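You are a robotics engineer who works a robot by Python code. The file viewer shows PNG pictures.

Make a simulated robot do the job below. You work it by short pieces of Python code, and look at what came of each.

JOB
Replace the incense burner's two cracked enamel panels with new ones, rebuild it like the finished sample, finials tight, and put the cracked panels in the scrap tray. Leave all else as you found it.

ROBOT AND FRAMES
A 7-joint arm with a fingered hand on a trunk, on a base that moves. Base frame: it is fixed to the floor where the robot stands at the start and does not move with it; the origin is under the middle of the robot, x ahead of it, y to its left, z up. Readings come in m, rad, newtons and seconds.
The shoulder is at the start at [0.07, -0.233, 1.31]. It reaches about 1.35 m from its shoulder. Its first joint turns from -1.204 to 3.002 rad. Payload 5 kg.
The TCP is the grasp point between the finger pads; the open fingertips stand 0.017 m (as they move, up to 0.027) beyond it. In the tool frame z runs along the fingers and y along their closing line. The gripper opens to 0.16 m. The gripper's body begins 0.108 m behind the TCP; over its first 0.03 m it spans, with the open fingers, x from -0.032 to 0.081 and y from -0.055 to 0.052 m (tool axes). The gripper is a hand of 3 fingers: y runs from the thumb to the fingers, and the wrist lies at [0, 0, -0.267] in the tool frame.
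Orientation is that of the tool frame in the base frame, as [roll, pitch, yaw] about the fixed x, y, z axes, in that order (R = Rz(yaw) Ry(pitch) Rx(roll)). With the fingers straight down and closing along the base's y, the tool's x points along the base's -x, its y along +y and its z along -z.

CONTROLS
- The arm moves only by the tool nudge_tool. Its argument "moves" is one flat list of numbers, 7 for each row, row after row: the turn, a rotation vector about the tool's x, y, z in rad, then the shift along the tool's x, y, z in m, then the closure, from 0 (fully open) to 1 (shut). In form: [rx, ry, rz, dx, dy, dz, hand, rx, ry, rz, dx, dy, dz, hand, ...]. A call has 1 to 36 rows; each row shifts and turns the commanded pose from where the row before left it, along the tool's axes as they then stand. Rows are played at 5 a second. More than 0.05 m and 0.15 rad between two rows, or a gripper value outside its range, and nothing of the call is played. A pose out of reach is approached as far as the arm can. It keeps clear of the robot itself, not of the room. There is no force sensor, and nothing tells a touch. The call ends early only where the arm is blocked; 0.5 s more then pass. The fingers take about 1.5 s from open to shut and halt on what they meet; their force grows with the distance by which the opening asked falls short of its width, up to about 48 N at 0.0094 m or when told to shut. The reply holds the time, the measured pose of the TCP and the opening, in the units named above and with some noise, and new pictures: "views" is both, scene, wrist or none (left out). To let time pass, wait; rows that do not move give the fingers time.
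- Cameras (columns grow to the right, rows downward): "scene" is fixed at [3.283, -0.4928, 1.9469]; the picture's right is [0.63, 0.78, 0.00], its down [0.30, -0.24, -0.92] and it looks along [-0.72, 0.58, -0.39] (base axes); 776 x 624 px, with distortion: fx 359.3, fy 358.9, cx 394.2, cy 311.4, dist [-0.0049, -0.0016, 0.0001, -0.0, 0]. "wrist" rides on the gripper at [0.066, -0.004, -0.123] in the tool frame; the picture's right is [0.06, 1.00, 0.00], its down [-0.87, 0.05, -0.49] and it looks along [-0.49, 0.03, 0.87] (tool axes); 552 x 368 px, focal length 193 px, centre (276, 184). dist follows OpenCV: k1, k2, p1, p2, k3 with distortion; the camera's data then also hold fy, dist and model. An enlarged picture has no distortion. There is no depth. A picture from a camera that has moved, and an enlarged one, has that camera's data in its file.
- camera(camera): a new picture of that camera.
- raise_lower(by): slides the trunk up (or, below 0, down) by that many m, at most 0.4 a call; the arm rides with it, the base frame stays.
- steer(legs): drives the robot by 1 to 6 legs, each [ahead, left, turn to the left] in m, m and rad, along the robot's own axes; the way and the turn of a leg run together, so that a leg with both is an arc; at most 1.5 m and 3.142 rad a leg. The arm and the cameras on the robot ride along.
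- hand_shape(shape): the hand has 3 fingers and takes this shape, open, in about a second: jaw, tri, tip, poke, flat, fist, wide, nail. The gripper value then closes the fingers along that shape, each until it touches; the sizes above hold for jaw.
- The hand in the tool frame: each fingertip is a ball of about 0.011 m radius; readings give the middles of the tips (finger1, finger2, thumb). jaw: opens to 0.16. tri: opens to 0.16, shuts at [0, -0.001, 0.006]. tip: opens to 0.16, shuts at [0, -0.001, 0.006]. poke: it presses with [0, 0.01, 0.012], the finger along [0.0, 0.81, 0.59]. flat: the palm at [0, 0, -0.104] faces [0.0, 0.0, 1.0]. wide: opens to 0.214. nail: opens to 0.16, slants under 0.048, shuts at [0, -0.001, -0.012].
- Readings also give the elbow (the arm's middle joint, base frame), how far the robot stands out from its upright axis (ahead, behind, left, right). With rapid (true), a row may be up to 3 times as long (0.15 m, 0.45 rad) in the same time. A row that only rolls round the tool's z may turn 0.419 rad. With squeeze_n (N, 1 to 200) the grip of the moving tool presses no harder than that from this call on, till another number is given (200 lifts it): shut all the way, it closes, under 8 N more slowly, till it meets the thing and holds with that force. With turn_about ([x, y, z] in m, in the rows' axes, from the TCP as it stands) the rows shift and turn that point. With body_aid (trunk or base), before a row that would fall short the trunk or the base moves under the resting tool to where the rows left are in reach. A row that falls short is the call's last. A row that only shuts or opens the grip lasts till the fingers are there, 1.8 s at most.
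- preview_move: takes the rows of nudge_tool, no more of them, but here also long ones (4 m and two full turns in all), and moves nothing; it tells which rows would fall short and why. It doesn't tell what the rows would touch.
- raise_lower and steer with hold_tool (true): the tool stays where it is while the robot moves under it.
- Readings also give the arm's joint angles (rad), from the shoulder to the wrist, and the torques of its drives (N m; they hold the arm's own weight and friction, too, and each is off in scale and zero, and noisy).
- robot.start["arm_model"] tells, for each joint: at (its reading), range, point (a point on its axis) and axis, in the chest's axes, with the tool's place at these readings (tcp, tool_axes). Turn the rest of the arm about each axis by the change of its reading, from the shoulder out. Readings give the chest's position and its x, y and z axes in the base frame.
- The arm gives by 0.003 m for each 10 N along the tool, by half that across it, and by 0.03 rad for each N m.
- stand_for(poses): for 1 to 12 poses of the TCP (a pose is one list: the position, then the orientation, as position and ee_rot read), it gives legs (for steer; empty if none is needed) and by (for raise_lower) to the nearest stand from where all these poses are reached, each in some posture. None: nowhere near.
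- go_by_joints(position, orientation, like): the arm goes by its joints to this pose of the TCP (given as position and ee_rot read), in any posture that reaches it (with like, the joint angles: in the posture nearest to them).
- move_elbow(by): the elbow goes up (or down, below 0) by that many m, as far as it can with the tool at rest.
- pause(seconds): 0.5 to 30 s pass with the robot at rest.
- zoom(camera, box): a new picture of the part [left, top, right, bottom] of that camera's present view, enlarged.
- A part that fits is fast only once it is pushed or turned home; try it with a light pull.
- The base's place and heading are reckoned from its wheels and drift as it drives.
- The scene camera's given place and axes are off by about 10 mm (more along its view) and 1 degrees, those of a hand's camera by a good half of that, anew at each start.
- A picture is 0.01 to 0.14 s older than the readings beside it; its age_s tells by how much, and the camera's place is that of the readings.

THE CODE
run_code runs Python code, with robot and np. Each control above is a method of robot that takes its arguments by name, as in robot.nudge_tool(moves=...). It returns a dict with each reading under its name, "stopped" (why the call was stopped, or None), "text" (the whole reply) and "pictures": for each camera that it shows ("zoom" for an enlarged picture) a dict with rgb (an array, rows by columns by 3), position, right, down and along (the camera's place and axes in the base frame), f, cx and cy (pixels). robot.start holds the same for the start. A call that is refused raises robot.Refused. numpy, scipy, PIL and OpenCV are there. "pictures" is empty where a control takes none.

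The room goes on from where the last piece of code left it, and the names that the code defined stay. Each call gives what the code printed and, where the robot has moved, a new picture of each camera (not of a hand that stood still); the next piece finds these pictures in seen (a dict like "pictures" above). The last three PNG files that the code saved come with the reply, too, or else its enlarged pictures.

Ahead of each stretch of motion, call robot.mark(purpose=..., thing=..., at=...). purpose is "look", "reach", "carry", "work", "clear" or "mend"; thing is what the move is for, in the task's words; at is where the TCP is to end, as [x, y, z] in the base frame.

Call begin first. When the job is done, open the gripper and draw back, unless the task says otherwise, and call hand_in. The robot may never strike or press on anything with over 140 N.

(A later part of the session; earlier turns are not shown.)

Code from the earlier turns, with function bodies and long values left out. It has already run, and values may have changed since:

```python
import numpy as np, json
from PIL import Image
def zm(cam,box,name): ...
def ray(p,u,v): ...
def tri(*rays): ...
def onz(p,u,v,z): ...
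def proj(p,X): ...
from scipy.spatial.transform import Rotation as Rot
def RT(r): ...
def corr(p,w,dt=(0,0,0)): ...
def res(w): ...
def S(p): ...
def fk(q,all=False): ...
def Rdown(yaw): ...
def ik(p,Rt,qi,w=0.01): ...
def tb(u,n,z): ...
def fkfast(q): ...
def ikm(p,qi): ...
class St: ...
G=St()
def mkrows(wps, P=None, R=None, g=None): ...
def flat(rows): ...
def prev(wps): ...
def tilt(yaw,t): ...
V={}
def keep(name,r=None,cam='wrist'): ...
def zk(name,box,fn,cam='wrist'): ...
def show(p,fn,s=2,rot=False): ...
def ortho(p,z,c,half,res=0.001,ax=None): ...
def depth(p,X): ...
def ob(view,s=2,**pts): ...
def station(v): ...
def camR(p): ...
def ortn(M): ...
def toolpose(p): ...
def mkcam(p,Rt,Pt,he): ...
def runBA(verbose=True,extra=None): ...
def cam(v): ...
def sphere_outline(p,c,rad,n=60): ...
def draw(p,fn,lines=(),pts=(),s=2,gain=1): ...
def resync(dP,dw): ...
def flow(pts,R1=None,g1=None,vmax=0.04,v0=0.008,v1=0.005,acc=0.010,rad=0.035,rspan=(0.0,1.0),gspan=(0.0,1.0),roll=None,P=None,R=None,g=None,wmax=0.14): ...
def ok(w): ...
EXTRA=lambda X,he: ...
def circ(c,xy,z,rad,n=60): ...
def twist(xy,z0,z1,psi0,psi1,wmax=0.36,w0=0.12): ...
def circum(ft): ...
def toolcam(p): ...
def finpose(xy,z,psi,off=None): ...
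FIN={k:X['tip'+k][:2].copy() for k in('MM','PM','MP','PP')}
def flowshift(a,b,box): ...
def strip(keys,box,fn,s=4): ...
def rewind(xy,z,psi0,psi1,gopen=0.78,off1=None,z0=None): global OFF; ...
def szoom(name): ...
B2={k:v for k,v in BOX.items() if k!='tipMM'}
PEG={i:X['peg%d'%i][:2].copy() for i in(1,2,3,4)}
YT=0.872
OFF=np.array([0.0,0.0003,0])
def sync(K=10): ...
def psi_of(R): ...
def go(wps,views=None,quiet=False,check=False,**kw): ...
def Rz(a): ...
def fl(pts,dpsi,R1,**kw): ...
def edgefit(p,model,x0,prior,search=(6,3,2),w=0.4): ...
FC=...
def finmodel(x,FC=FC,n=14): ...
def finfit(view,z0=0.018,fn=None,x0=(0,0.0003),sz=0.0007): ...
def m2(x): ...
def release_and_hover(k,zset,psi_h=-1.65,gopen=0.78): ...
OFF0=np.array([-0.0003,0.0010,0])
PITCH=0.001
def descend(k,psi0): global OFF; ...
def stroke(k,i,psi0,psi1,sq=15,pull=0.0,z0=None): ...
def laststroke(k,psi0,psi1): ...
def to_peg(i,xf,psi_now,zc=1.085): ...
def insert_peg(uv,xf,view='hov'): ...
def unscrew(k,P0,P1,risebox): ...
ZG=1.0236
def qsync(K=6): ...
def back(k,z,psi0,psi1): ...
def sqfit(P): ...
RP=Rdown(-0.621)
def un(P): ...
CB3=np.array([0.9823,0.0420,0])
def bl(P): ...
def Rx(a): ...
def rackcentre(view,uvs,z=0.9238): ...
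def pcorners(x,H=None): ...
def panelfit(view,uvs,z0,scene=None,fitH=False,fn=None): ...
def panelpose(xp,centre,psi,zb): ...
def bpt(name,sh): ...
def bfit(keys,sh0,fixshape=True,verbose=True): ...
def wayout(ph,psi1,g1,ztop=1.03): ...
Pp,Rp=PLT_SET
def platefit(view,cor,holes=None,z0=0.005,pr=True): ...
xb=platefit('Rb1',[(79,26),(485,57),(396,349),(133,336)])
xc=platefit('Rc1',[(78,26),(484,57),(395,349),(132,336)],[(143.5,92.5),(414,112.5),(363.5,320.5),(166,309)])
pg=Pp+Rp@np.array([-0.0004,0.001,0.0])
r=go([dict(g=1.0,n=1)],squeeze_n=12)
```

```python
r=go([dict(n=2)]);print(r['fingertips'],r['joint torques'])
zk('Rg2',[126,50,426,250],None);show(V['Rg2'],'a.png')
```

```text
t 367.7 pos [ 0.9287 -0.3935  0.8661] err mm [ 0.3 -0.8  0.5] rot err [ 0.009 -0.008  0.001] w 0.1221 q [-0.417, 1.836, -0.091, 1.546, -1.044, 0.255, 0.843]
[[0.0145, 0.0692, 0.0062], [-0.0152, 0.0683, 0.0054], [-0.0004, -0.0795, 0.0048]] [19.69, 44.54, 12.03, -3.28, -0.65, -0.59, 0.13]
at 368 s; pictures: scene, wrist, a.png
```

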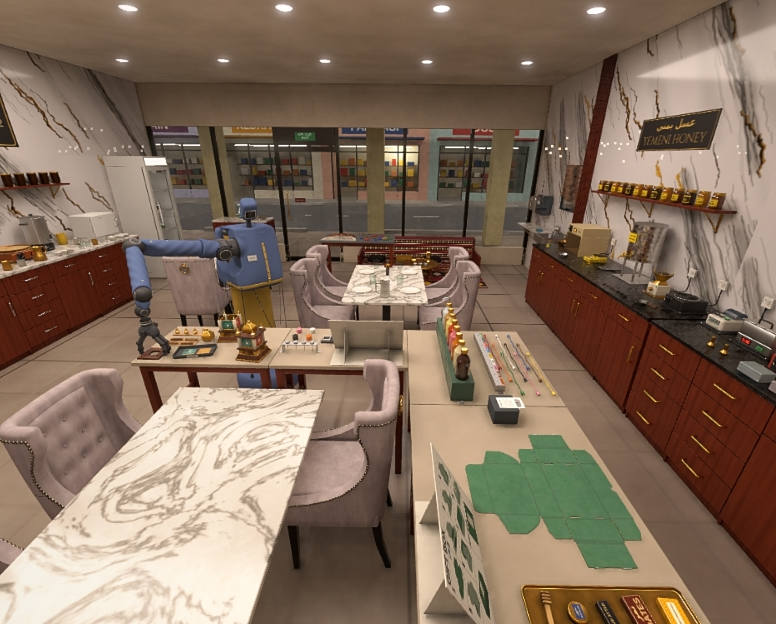

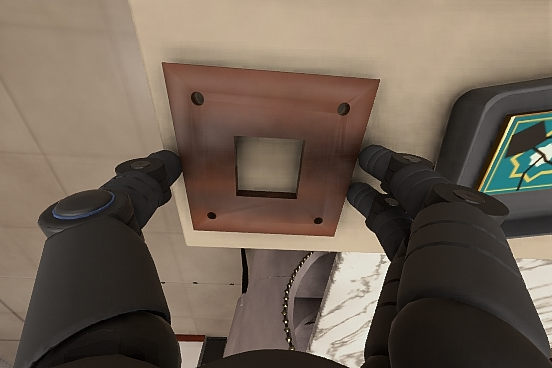

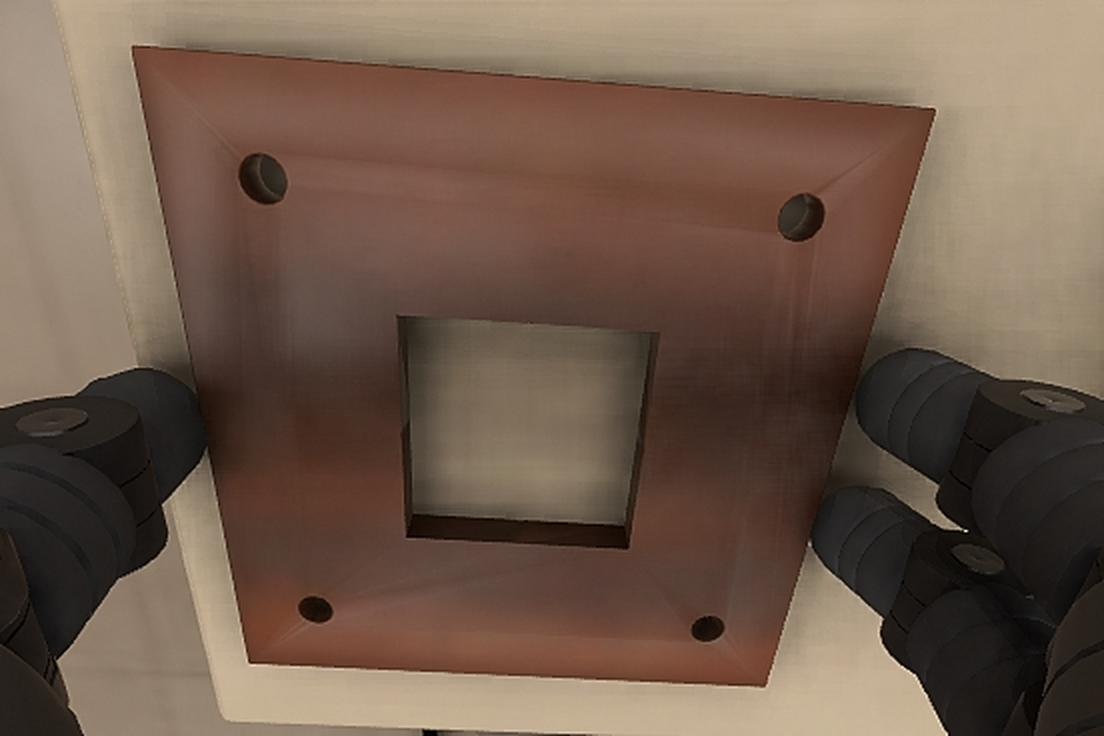

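```python
print(qsync())
robot.mark(purpose='carry',thing='top plate',at=[0.982,0.0416,1.012])
r=go(flow([G.P+[0,0,0.03]],vmax=0.012,v0=0.003,v1=0.010,acc=0.003));print(r['fingertips'],r['joint torques'])
zk('Rg3',[126,50,426,250],None);show(V['Rg3'],'a.png')
```

```text
[-0.1 -0.3  0.1]
t 369.0 pos [ 0.9284 -0.3934  0.8953] err mm [ 0.1 -0.4 -0.3] rot err [ 0.002 -0.003 -0.001] w 0.118 q [-0.347, 1.855, -0.126, 1.56, -1.084, 0.267, 0.845]
[[0.0147, 0.069, 0.0059], [-0.0152, 0.0683, 0.0054], [-0.0001, -0.0765, 0.0051]] [21.1, 49.88, 17.34, -3.73, -0.23, -0.23, 0.14]
at 369 s; pictures: scene, wrist, a.png
```

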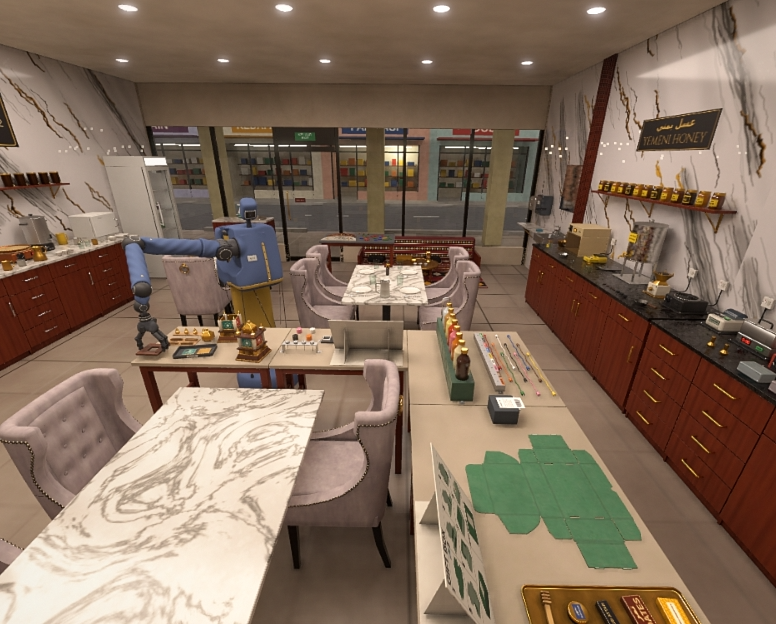

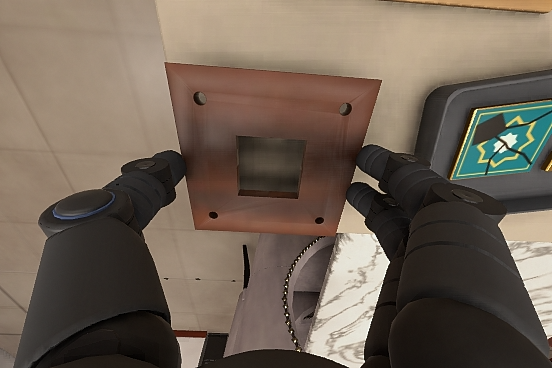

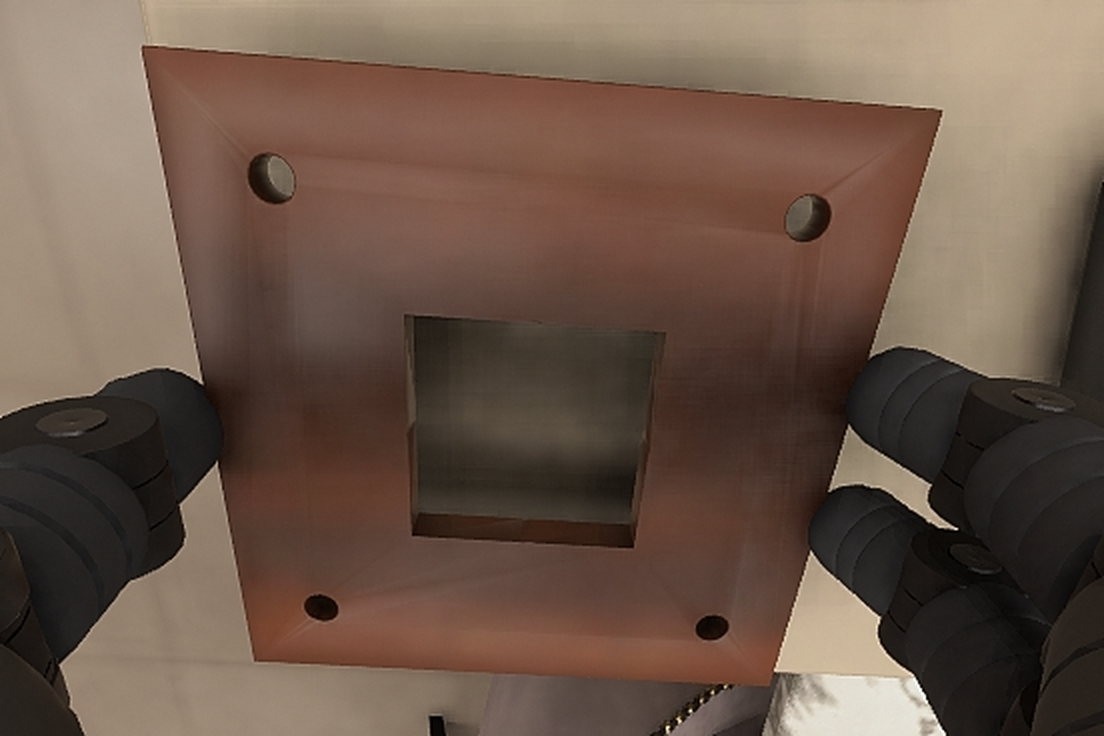

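```python
xg=platefit('Rg3',np.array([(142,45),(942,111),(771,686),(254,661)])/2,np.array([(271.5,178.5),(807.5,217.5),(712,627.5),(321.5,607)])/2)
# where the plate was when seated, as seen with this same camera and hand heading
for k_,x in (('Rb1',xb),('Rc1',xc)):
    Rt,Pt=cam(k_)['tool'];Rw=Rt@Rot.from_rotvec(x[3:6]).as_matrix();print(k_,(Pt+Rt@x[:3]).round(4),np.arctan2(-Rw[1,0],-Rw[0,0]).round(4),Rw[:,2].round(4))
def platepose(xy,ztop,yaw,x):
    # keep the apparent tilt that the seated plate had (camera calibration), correct only the difference
    Rrel=Rot.from_rotvec(x[3:6]-np.array([0.001,-0.0105,0])).as_matrix();R=Rdown(yaw)@Rrel.T
    return np.array([xy[0],xy[1],ztop])-R@x[:3],R
ph,Rh=platepose((0.9822,0.0414),1.0196+0.010+0.022,-0.621,xg);print(ph,Rot.from_matrix(RP.T@Rh).as_rotvec())
w=flow([[G.P[0],G.P[1],1.03],[ph[0]-0.01,ph[1]-0.10,1.085],[ph[0],ph[1],1.08],ph],R1=Rh,rad=[0.08,0.06,0.02],vmax=0.035,v0=0.008,v1=0.003,acc=0.005,rspan=(0.1,0.7))+[dict(n=2)]
print(len(w),ok(w))
for a in w[::2]: print(a['p'].round(3) if 'p' in a else None)
```

```text
Rg3 centre mm [ 0.56 -4.37  7.44] rot [ 0.0091 -0.0041  0.0044] half 63.87 rms 0.31
Rb1 [0.9826 0.041  1.0061] -0.6198 [ 0.0055 -0.0088 -0.9999]
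Rc1 [0.9819 0.0407 1.0266] -0.6188 [ 0.0083 -0.0068 -0.9999]
[0.9851 0.0446 1.0591] [-0.0081 -0.0064 -0.0044]
23 True
[ 0.928 -0.393  0.906]
[ 0.928 -0.393  0.94 ]
[ 0.929 -0.386  0.992]
[ 0.936 -0.339  1.036]
[ 0.945 -0.274  1.049]
[ 0.954 -0.208  1.06 ]
[ 0.963 -0.141  1.071]
[ 0.972 -0.075  1.081]
[ 0.979 -0.014  1.083]
[0.984 0.029 1.081]
[0.985 0.044 1.064]
None
at 369 s; pictures: scene, wrist
```

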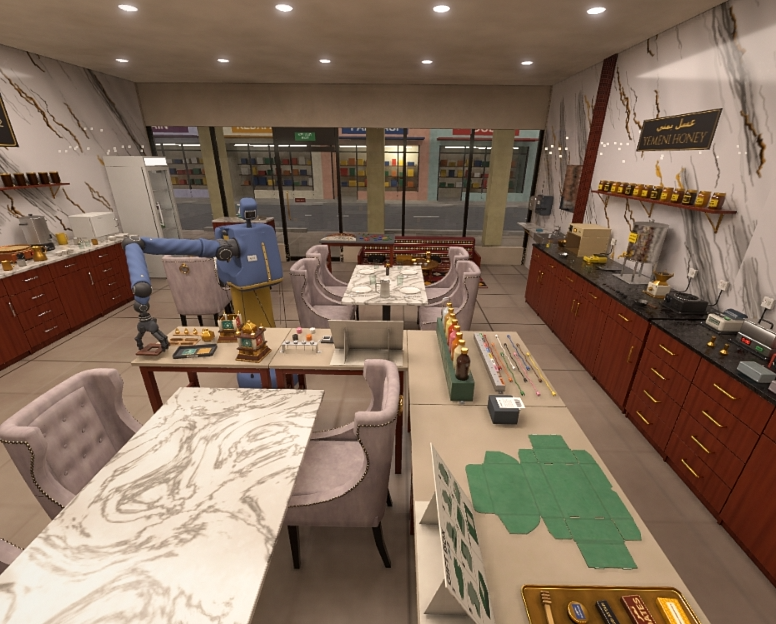

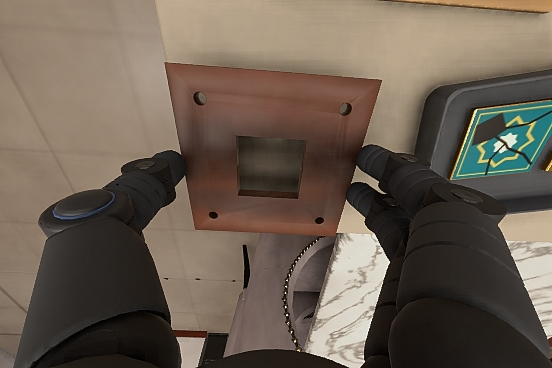

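```python
r=robot.pause(seconds=1.0);print(r['fingertips'])
zk('Rg4',[126,50,426,250],None);show(V['Rg4'],'a.png')
for b in ([60,10,130,70],[430,40,490,100],[110,290,180,345],[330,290,400,355]): print(flowshift('Rg3','Rg4',b))
```

```text
[[0.0147, 0.069, 0.0059], [-0.0152, 0.0683, 0.0054], [-0.0001, -0.0765, 0.0051]]
Traceback (most recent call last):
  File "code113", line 4, in <module>
    for b in ([60,10,130,70],[430,40,490,100],[110,290,180,345],[330,290,400,355]): print(flowshift('Rg3','Rg4',b))
                                                                                          ~~~~~~~~~^^^^^^^^^^^^^^^
  File "code38", line 6, in flowshift
    x0,y0,x1,y1=box;A=cv2.cvtColor(a['rgb'],cv2.COLOR_RGB2GRAY).astype(np.float32);B=cv2.cvtColor(b['rgb'],cv2.COLOR_RGB2GRAY).astype(np.float32)
                                   ~^^^^^^^
TypeError: string indices must be integers, not 'str'
at 370 s; pictures: scene, wrist, a.png
```

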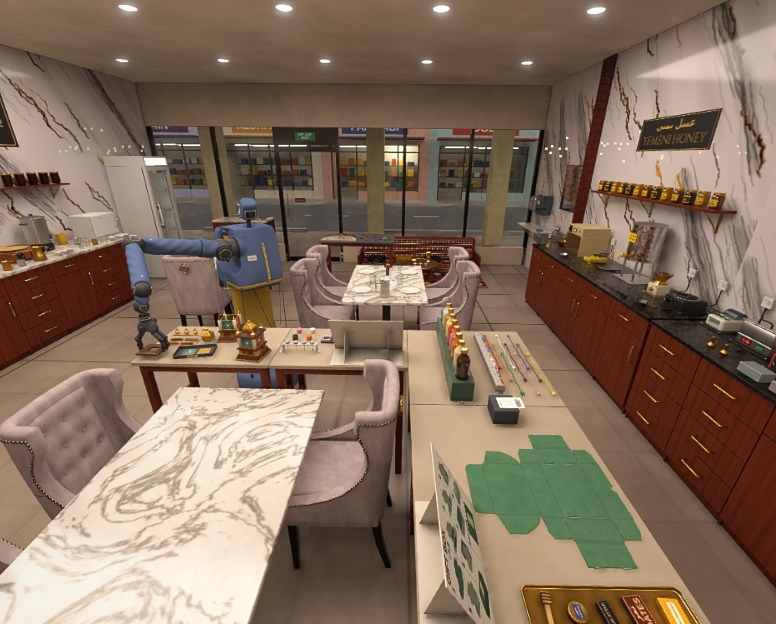

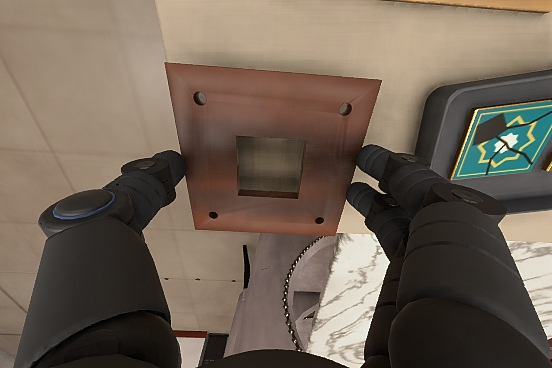

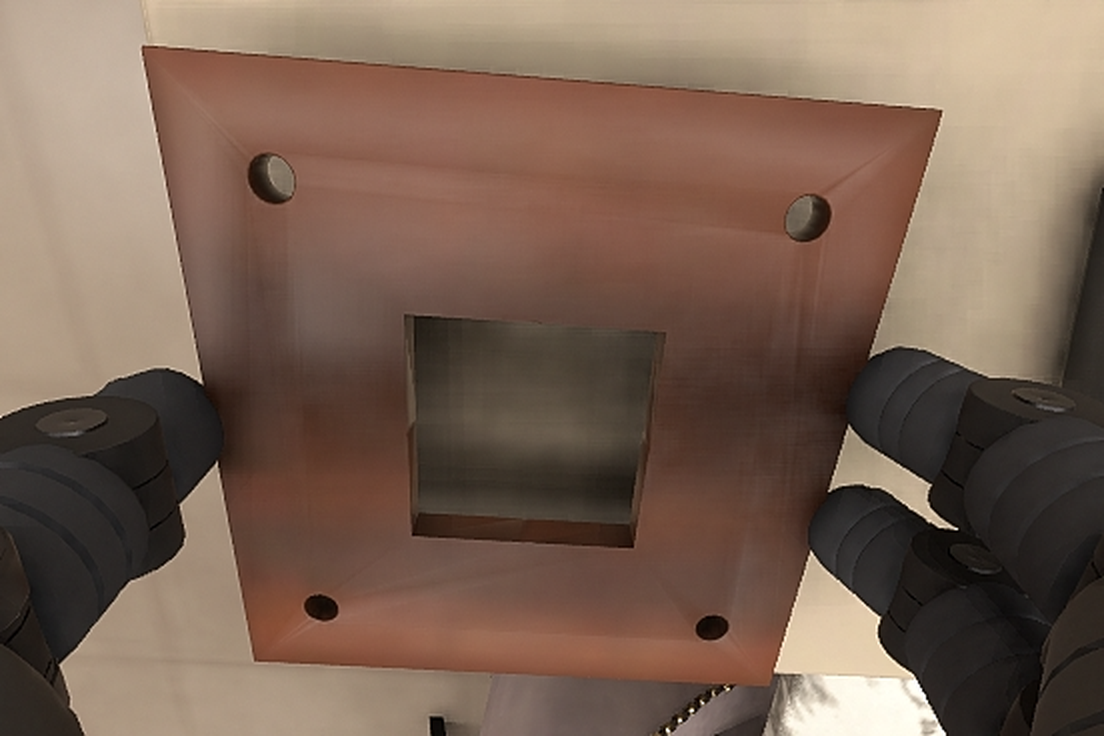

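```python
ph,Rh=platepose((0.9824,0.0413),1.0196+0.010+0.004,-0.620,xg)
w=flow([[G.P[0],G.P[1],1.03],[ph[0]-0.01,ph[1]-0.10,1.08],[ph[0],ph[1],1.075],ph],R1=Rh,rad=[0.08,0.06,0.025],vmax=0.035,v0=0.006,v1=0.002,acc=0.004,rspan=(0.1,0.7))+[dict(n=2)]
r=go(w,check=True);print(r['fingertips'])
zk('Rh1',[126,50,426,250],None);show(V['Rh1'],'a.png')
szoom('S_p1');Image.fromarray(V['S_p1']['rgb']).save('b.png')
show(V['Rc1'],'c.png')
```

```text
t 375.7 pos [0.985  0.0446 1.0429] err mm [-0.3  0.1  1.8] rot err [ 0.    -0.001  0.   ] w 0.0837 q [-0.592, 2.272, 0.419, 2.129, -1.012, 0.312, 1.676]
[[0.0145, 0.0495, 0.0066], [-0.015, 0.0471, 0.0062], [0.0, -0.0583, 0.0053]]
at 377 s; pictures: scene, wrist, a.png, b.png, c.png
```

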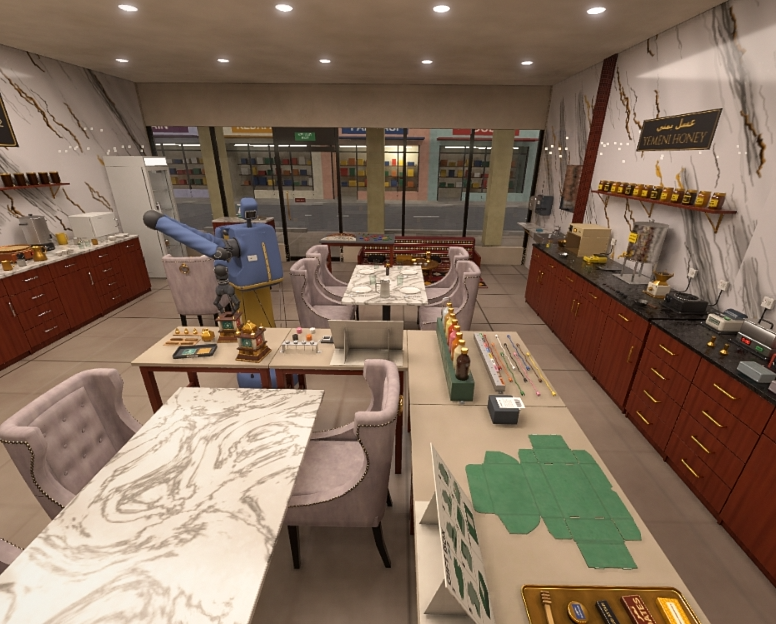

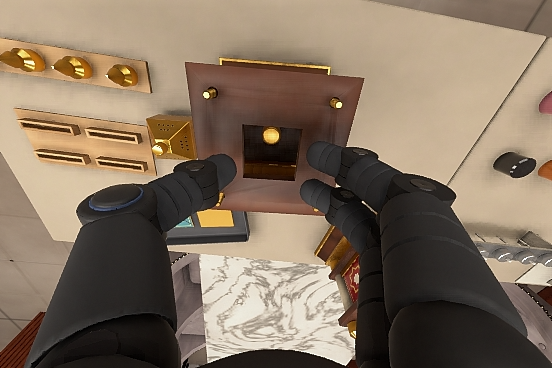

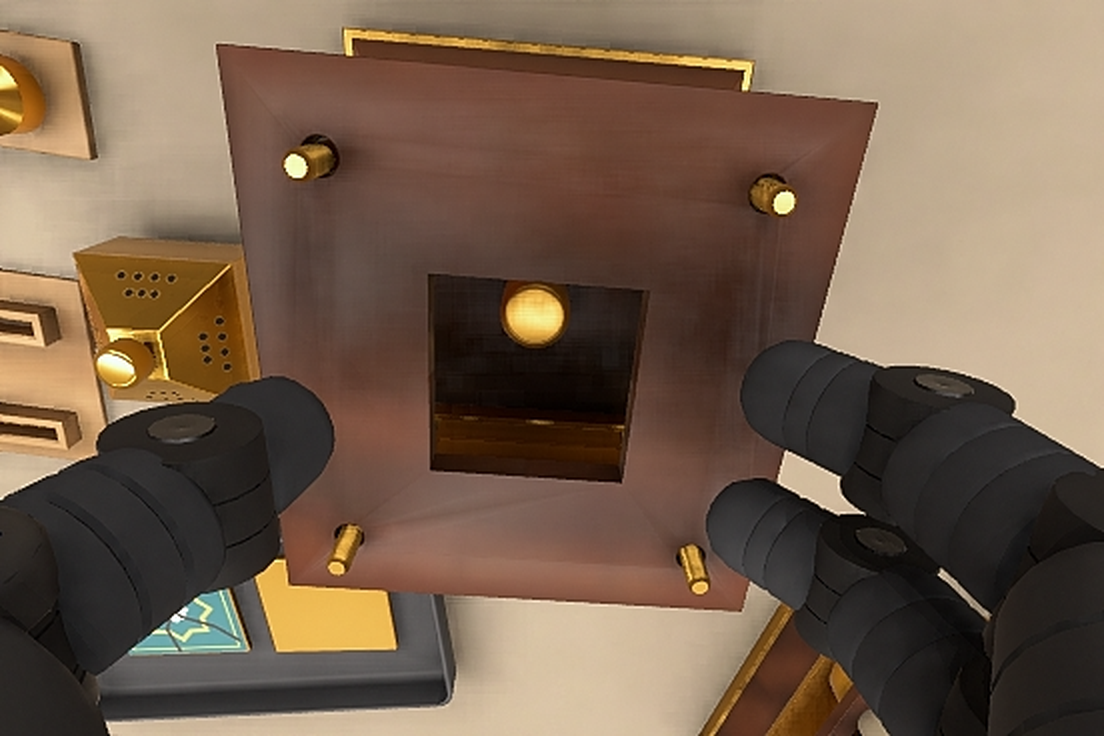

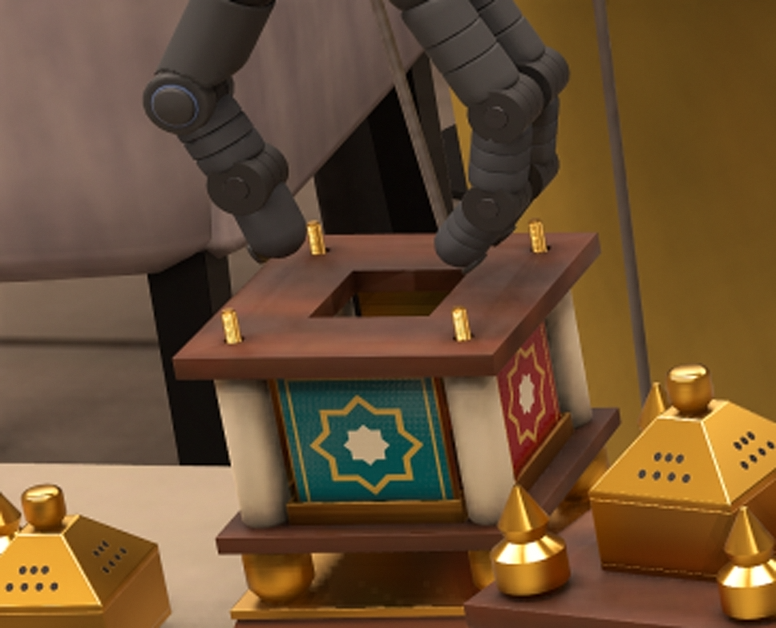

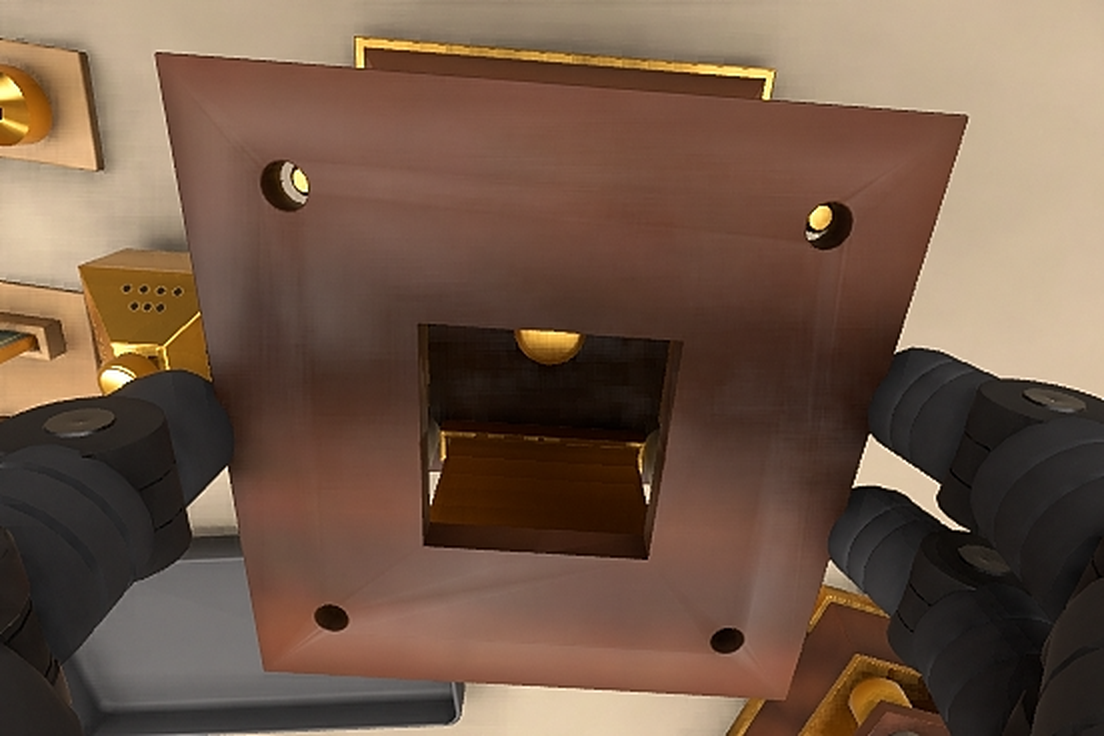

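```python
xh=platefit('Rh1',np.array([(216,43),(878,103),(742,611),(288,583)])/2,z0=0.036)
Rt,Pt=cam('Rh1')['tool'];Rw=Rt@Rot.from_rotvec(xh[3:6]).as_matrix();print((Pt+Rt@xh[:3]).round(4),np.arctan2(-Rw[1,0],-Rw[0,0]).round(4),Rw[:,2].round(4))
print([k for k in V if k.startswith('S_')])
for k_,b in B2.items(): print(k_,b,flowshift(V['S_z1'],V['S_p1'],b),flowshift(V['S_t1'],V['S_p1'],b))
Image.fromarray(np.hstack([V['S_z1']['rgb'][150:624,150:650],V['S_p1']['rgb'][150:624,150:650]])).save('a.png')
Image.fromarray(np.hstack([V['S_i']['rgb'][100:624,150:650],V['S_p1']['rgb'][100:624,150:650]])).save('b.png')
```

```text
Rh1 centre mm [ 1.59 -4.71 35.99] rot [0.0052 0.0044 0.0126] half 64.0 rms 0.28
[0.9822 0.0424 1.0064] -0.6294 [ 0.0042  0.0023 -1.    ]
['S_f', 'S_b', 'S_c', 'S_d', 'S_e', 'S_g', 'S_h', 'S_i', 'S_j', 'S_k', 'S_l', 'S_m', 'S_n', 'S_o', 'S_p', 'S_q', 'S_r', 'S_s', 'S_t', 'S_u', 'S_v', 'S_w', 'S_x', 'S_y', 'S_z0', 'S_z1', 'S_z2', 'S_pa', 'S_pb', 'S_ha', 'S_a0', 'S_a1', 'S_a2', 'S_a3', 'S_a4', 'S_last', 'S_rc', 'S_rd', 'S_sa', 'S_sc', 'S_t1', 'S_t2', 'S_t3', 'S_ua', 'S_ub', 'S_va', 'S_t4', 'S_t5', 'S_t6', 'S_xc', 'S_p1']
tipMP (495, 150, 560, 255) None (np.float64(-0.39), np.float64(-1.01), 0.49)
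tipPM (185, 240, 265, 350) None (np.float64(-1.11), np.float64(-4.16), 0.67)
star (310, 390, 430, 500) (np.float64(1.05), np.float64(-0.03), 0.99) (np.float64(-0.0), np.float64(0.08), 0.99)
foot (235, 545, 320, 615) (np.float64(0.69), np.float64(0.12), 0.98) (np.float64(-0.07), np.float64(0.05), 1.0)
deckR (575, 400, 630, 450) (np.float64(-0.09), np.float64(-0.1), 1.0) (np.float64(0.02), np.float64(0.04), 0.99)
at 377 s; pictures: a.png, b.png
```

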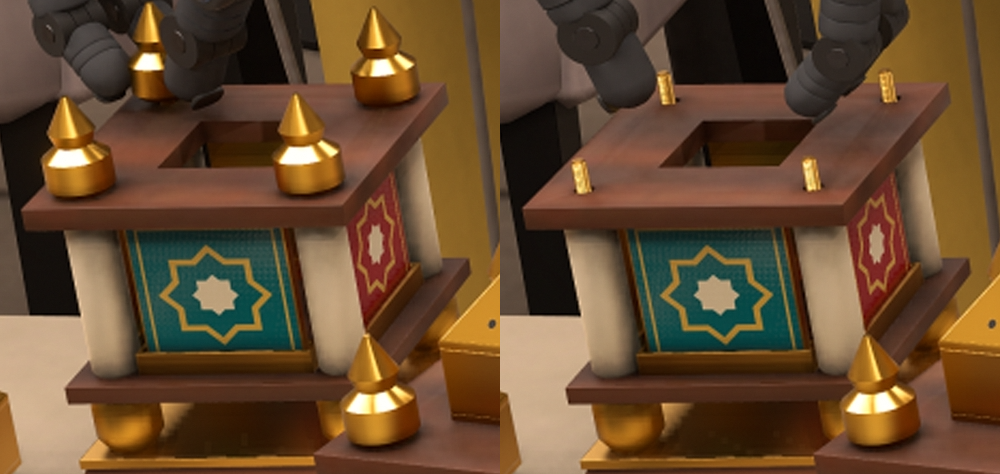

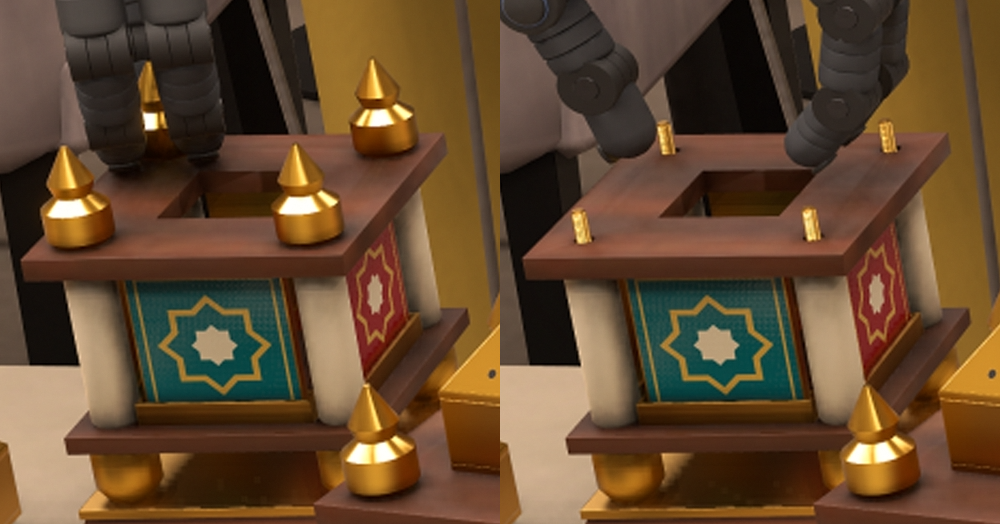

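```python
for nm,b in dict(L=(165,345,205,390),F=(470,345,520,385),Rr=(575,225,610,262)).items(): print(nm,flowshift(V['S_z1'],V['S_p1'],b))
c=cam('Rh1');ST={}
for uv in [(295.5,166),(784,202),(700.5,588),(337,567)]:
    p=onz(c,uv[0]/2,uv[1]/2,1.0198);k_=min(FIN,key=lambda k:np.linalg.norm(np.array(FIN[k][:2])-p[:2]));ST[k_]=p;print(k_,p.round(4),np.array(FIN[k_]).round(4),((p[:2]-FIN[k_][:2])*1000).round(1))
print(OFF0,OFF,PITCH,ZG,YT,PEG)
print(qsync(),G.P)
pf,Rf=finpose(PEG[1],0.8558+0.018,YT,OFF0)
hov=pf+[0,0,0.05]
psi_n=np.arctan2(-G.R[1,0],-G.R[0,0])
w=fl([G.P+[0,0,0.025],[hov[0],hov[1],1.02],hov],YT-psi_n,Rf,g1=0.74,rad=[0.02,0.08],rspan=(0.1,0.8),gspan=(0.0,0.05),wmax=0.14,v0=0.006,v1=0.005,acc=0.008)+[dict(n=1)]
print(len(w),ok(w))
for a in w[::2]: print(a['p'].round(3) if 'p' in a else None,a.get('g'))
```

```text
L (np.float64(0.8), np.float64(-1.28), 0.97)
F (np.float64(0.75), np.float64(-0.79), 0.88)
Rr (np.float64(2.07), np.float64(-0.15), 0.96)
MM [0.918  0.0311 1.0198] [0.9183 0.0313] [-0.3 -0.2]
MP [0.9718 0.1065 1.0198] [0.9717 0.1062] [0.2 0.2]
PP [1.0475 0.0526 1.0198] [1.0467 0.0527] [ 0.8 -0.2]
PM [ 0.9932 -0.0225  1.0198] [ 0.9933 -0.0222] [-0.1 -0.3]
[-0.0003  0.001   0.    ] [-0.0003  0.001   0.    ] 0.001 1.0236 0.872 {1: array([ 0.7125, -0.2339]), 2: array([ 0.7516, -0.1879]), 3: array([ 0.7896, -0.1416]), 4: array([ 0.8277, -0.0957])}
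[-0.2 -0.1 -0.2] [0.9851 0.0444 1.0409]
20 True
[0.985 0.044 1.05 ] 0.89807952967108
[0.962 0.02  1.062] 0.74
[ 0.921 -0.021  1.055] 0.74
[ 0.881 -0.063  1.048] 0.74
[ 0.84  -0.104  1.041] 0.74
[ 0.8   -0.146  1.035] 0.74
[ 0.759 -0.187  1.027] 0.74
[ 0.724 -0.223  0.998] 0.74
[ 0.713 -0.234  0.948] 0.74
[ 0.713 -0.235  0.924] 0.74
at 378 s; pictures: scene, wrist
```

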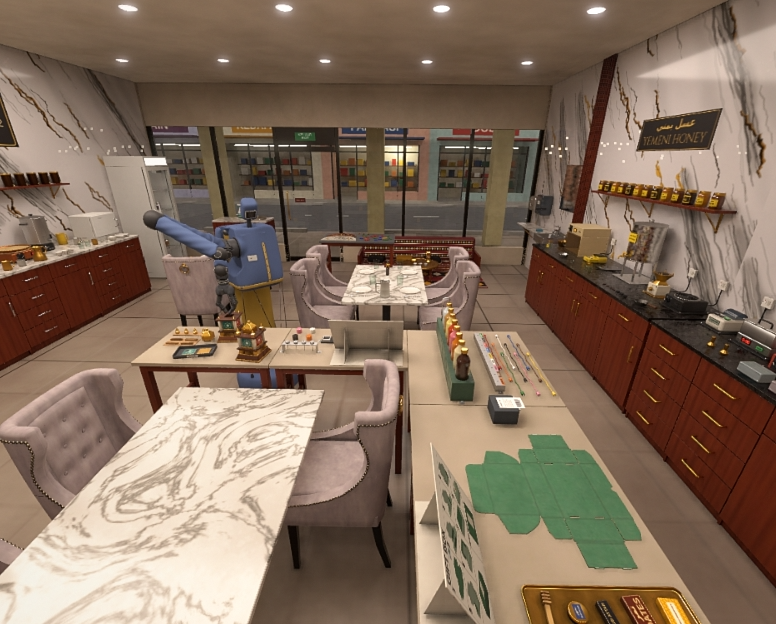

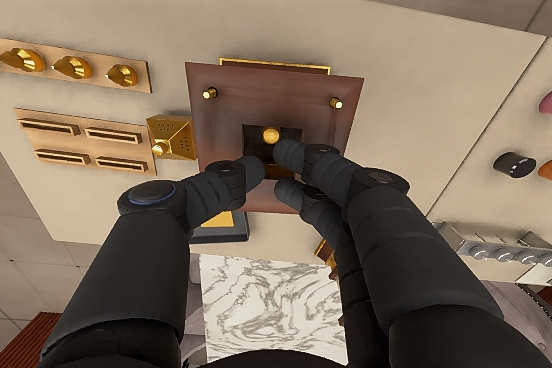

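```python
robot.mark(purpose='reach',thing='finial',at=list(pf))
w=fl([G.P+[0,0,0.025],[hov[0],hov[1],1.02],hov],YT-psi_n,Rf,g1=0.76,rad=[0.02,0.08],rspan=(0.1,0.8),gspan=(0.1,0.6),wmax=0.14,v0=0.006,v1=0.005,acc=0.008)+[dict(n=1)]
r=go(w,check=True)
zk('hov',[206,100,356,200],None)
x=finfit('hov',z0=0.068,sz=0.002,x0=(0,0.001),fn='a.png')
print(FC)
```

```text
t 382.6 pos [ 0.7125 -0.2341  0.9246] err mm [-0.6  0.6  0.8] rot err [ 0.002  0.006 -0.001] w 0.0379 q [0.37, 2.082, -0.92, 2.232, -0.906, 0.094, -0.447]
finial base in tool mm [-1.09 -0.44 68.71] tilt [ 0.005 -0.007] resid px 0.2
[(np.float64(0.003402098611202113), np.float64(0.012910160263685605), [(-55, 5)]), (np.float64(0.016535630378201056), np.float64(0.012910160263685605), [(-65, 12), (80, 105)]), (np.float64(0.02777987852206359), np.float64(0.008978767731128245), [(-100, 100)]), (0.0426, 0.0013, [(-180, 170)])]
at 383 s; pictures: scene, wrist, a.png
```

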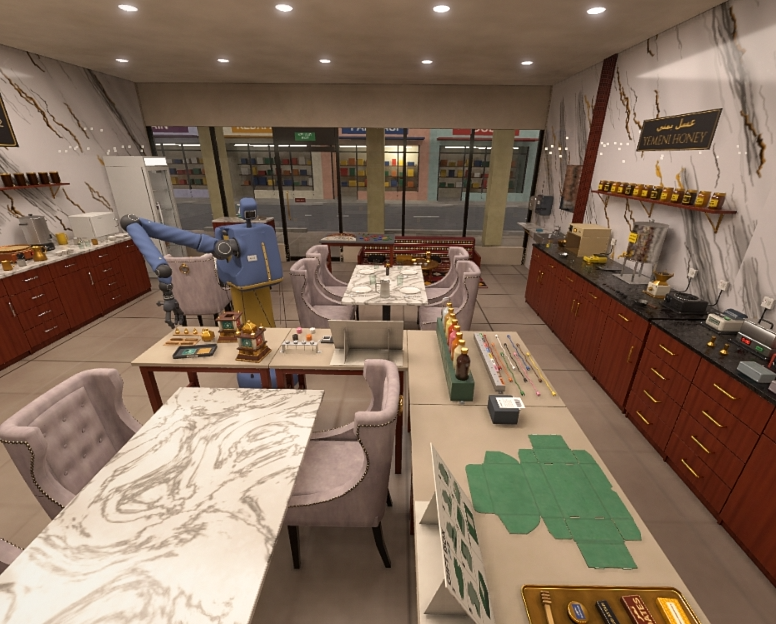

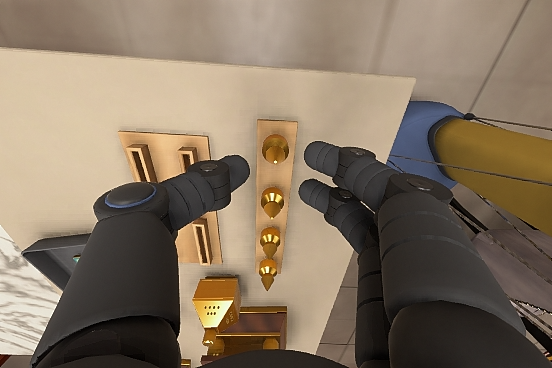

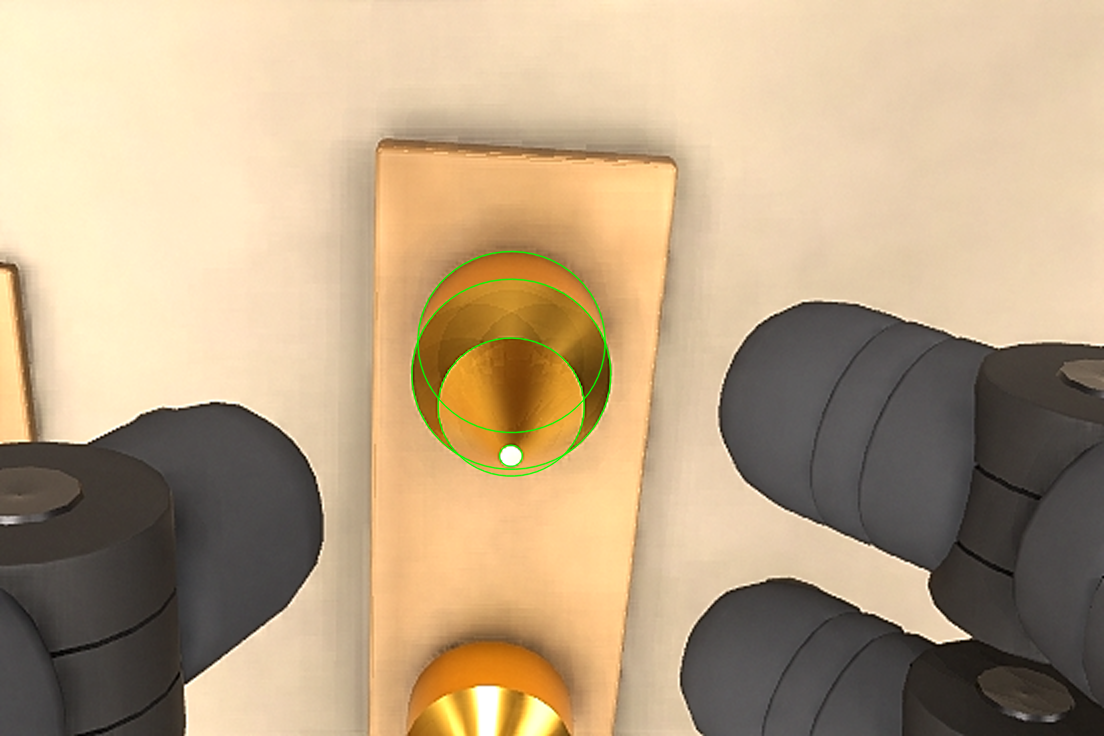

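```python
def grab_fin(x,view='hov'):
    Rt,Pt=cam(view)['tool'];b=Pt+Rt@x[:3];qsync()
    # half of the present tracking error is taken as lasting
    pf,Rf=finpose(b[:2],0.8558+0.0183,YT,np.array([-0.0003,0.0005,0]))
    print('finial at',b.round(4),'step',((pf-G.P)*1000).round(1))
    r=go(flow([pf],R1=Rf,g1=0.78,vmax=0.02,v0=0.006,v1=0.002,acc=0.004,gspan=(0,0.5)),quiet=True)
    r=go([dict(g=1.0,n=1),dict(n=1)],squeeze_n=10);c0=circum(r['fingertips']);print((c0[0]*1000).round(1),round(c0[1]*1000,1))
    zk('tmp',[206,100,356,200],None);x=finfit('tmp',z0=0.018,sz=0.001,x0=(0,0.0005),fn='a.png');qsync();return x
xf=grab_fin(x)
```

```text
finial at [ 0.7136 -0.2342  0.8561] step [  0.7  -0.  -50. ]
t 385.7 pos [ 0.7137 -0.2341  0.8748] err mm [-0.1  0.6  0.7] rot err [0.003 0.007 0.001] w 0.0204 q [0.34, 2.011, -0.963, 2.201, -0.871, 0.024, -0.466]
[-3.6  2.7] 23.3
finial base in tool mm [-0.88  1.81 18.51] tilt [ 0.036 -0.004] resid px 0.14
at 386 s; pictures: scene, wrist, a.png
```

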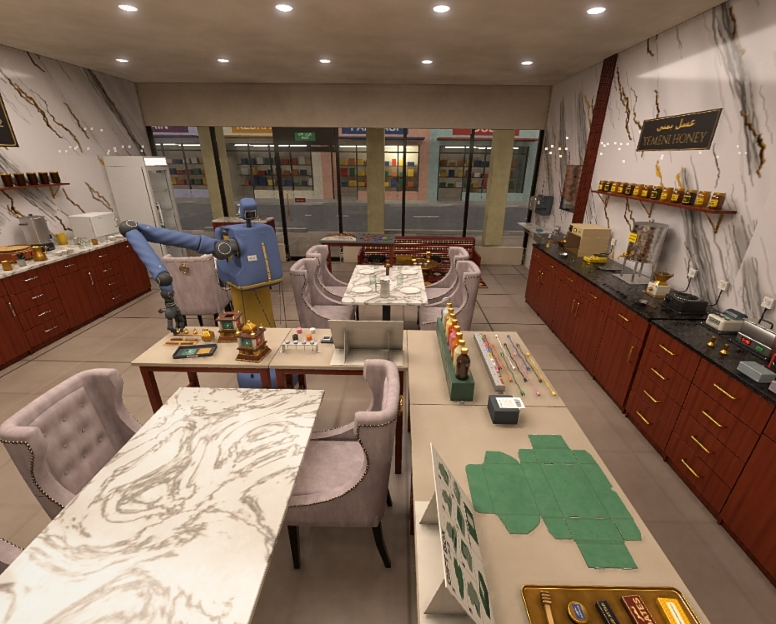

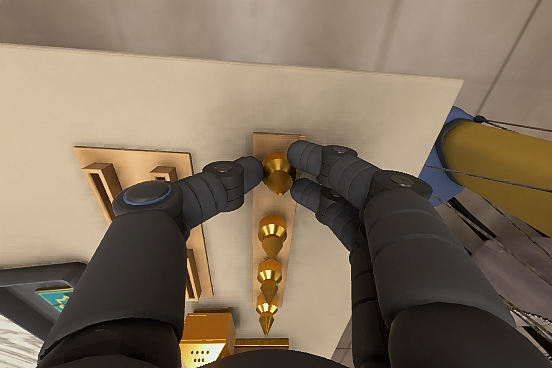

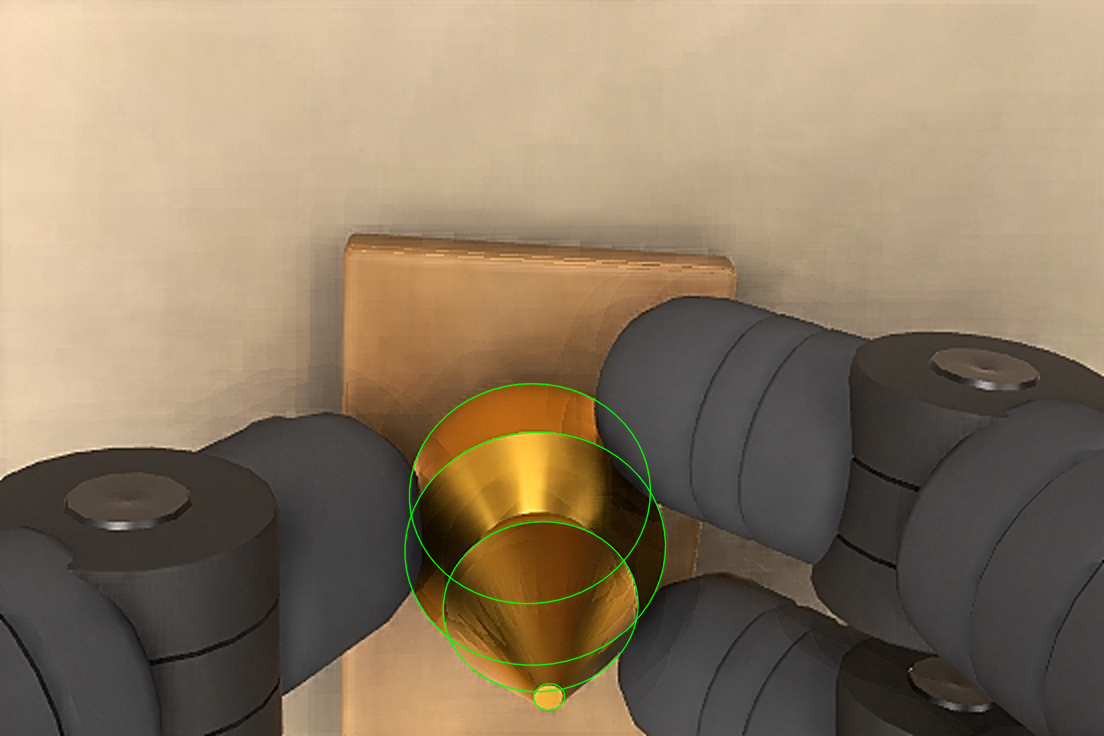

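```python
PR=dict(MM=(-1.80,3.95),PM=(-1.95,3.80),PP=(-1.86,3.89),MP=(-1.66,4.07))
def to_stud(k,xf):
    P1=PR[k][1]
    ph,Rh=finpose(FIN[k],1.0196+0.045+0.018,P1,np.array([-0.0003,0.0008,0]))
    robot.mark(purpose='carry',thing='finial',at=[FIN[k][0],FIN[k][1],1.028])
    p0=G.P.copy();d=ph-p0;d[2]=0;dn=d/np.linalg.norm(d)
    mid=np.array([*(np.array(CB3[:2])-dn[:2]*0.19),1.085])
    if (mid-p0)[:2]@dn[:2]<0.02: mid[:2]=p0[:2]+dn[:2]*0.02
    mid[:2]=p0[:2]+dn[:2]*((mid-p0)[:2]@dn[:2])
    w=fl([p0+[0,0,0.07],mid,[ph[0],ph[1],1.10],ph],P1-YT,Rh,rad=[0.04,0.06,0.017],rspan=(0.12,0.96),wmax=0.3,v0=0.003,v1=0.004,acc=0.006)
    w=[dict(n=1)]+w+[dict(n=2)]
    r=go(w,rapid=True,check=True);c0=circum(r['fingertips']);print((c0[0]*1000).round(1),round(c0[1]*1000,1))
    zk('hov',[206,100,356,200],None);x=finfit('hov',z0=xf[2],sz=0.001,x0=(0,0.0005));c=cam('hov')
    draw(c,'z0.png',[circ(c,FIN[k],1.0196,0.0022),circ(c,FIN[k],1.0055,0.0036)]+[proj(toolcam(V['hov']),finmodel(x,[(h,r_,[(-180,180)])],60)[0]) for h,r_,_ in FC],[],gain=1.1)
    print('predicted stud',proj(c,[FIN[k][0],FIN[k][1],1.0196])*2);show(V['hov'],'z1.png');return x
xf=to_stud('PP',xf)
```

```text
t 390.4 pos [1.0462 0.0543 1.0833] err mm [-0.2  0.8  0.7] rot err [ 0.008  0.    -0.002] w 0.0172 q [-0.581, 2.421, 0.374, 1.988, -0.922, 0.461, -2.847]
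[-0.3  2.5] 21.8
finial base in tool mm [-3.1   3.7  27.72] tilt [-0.104  0.067] resid px 0.58
predicted stud [525.035  357.9405]
at 390 s; pictures: scene, wrist, z0.png, z1.png
```

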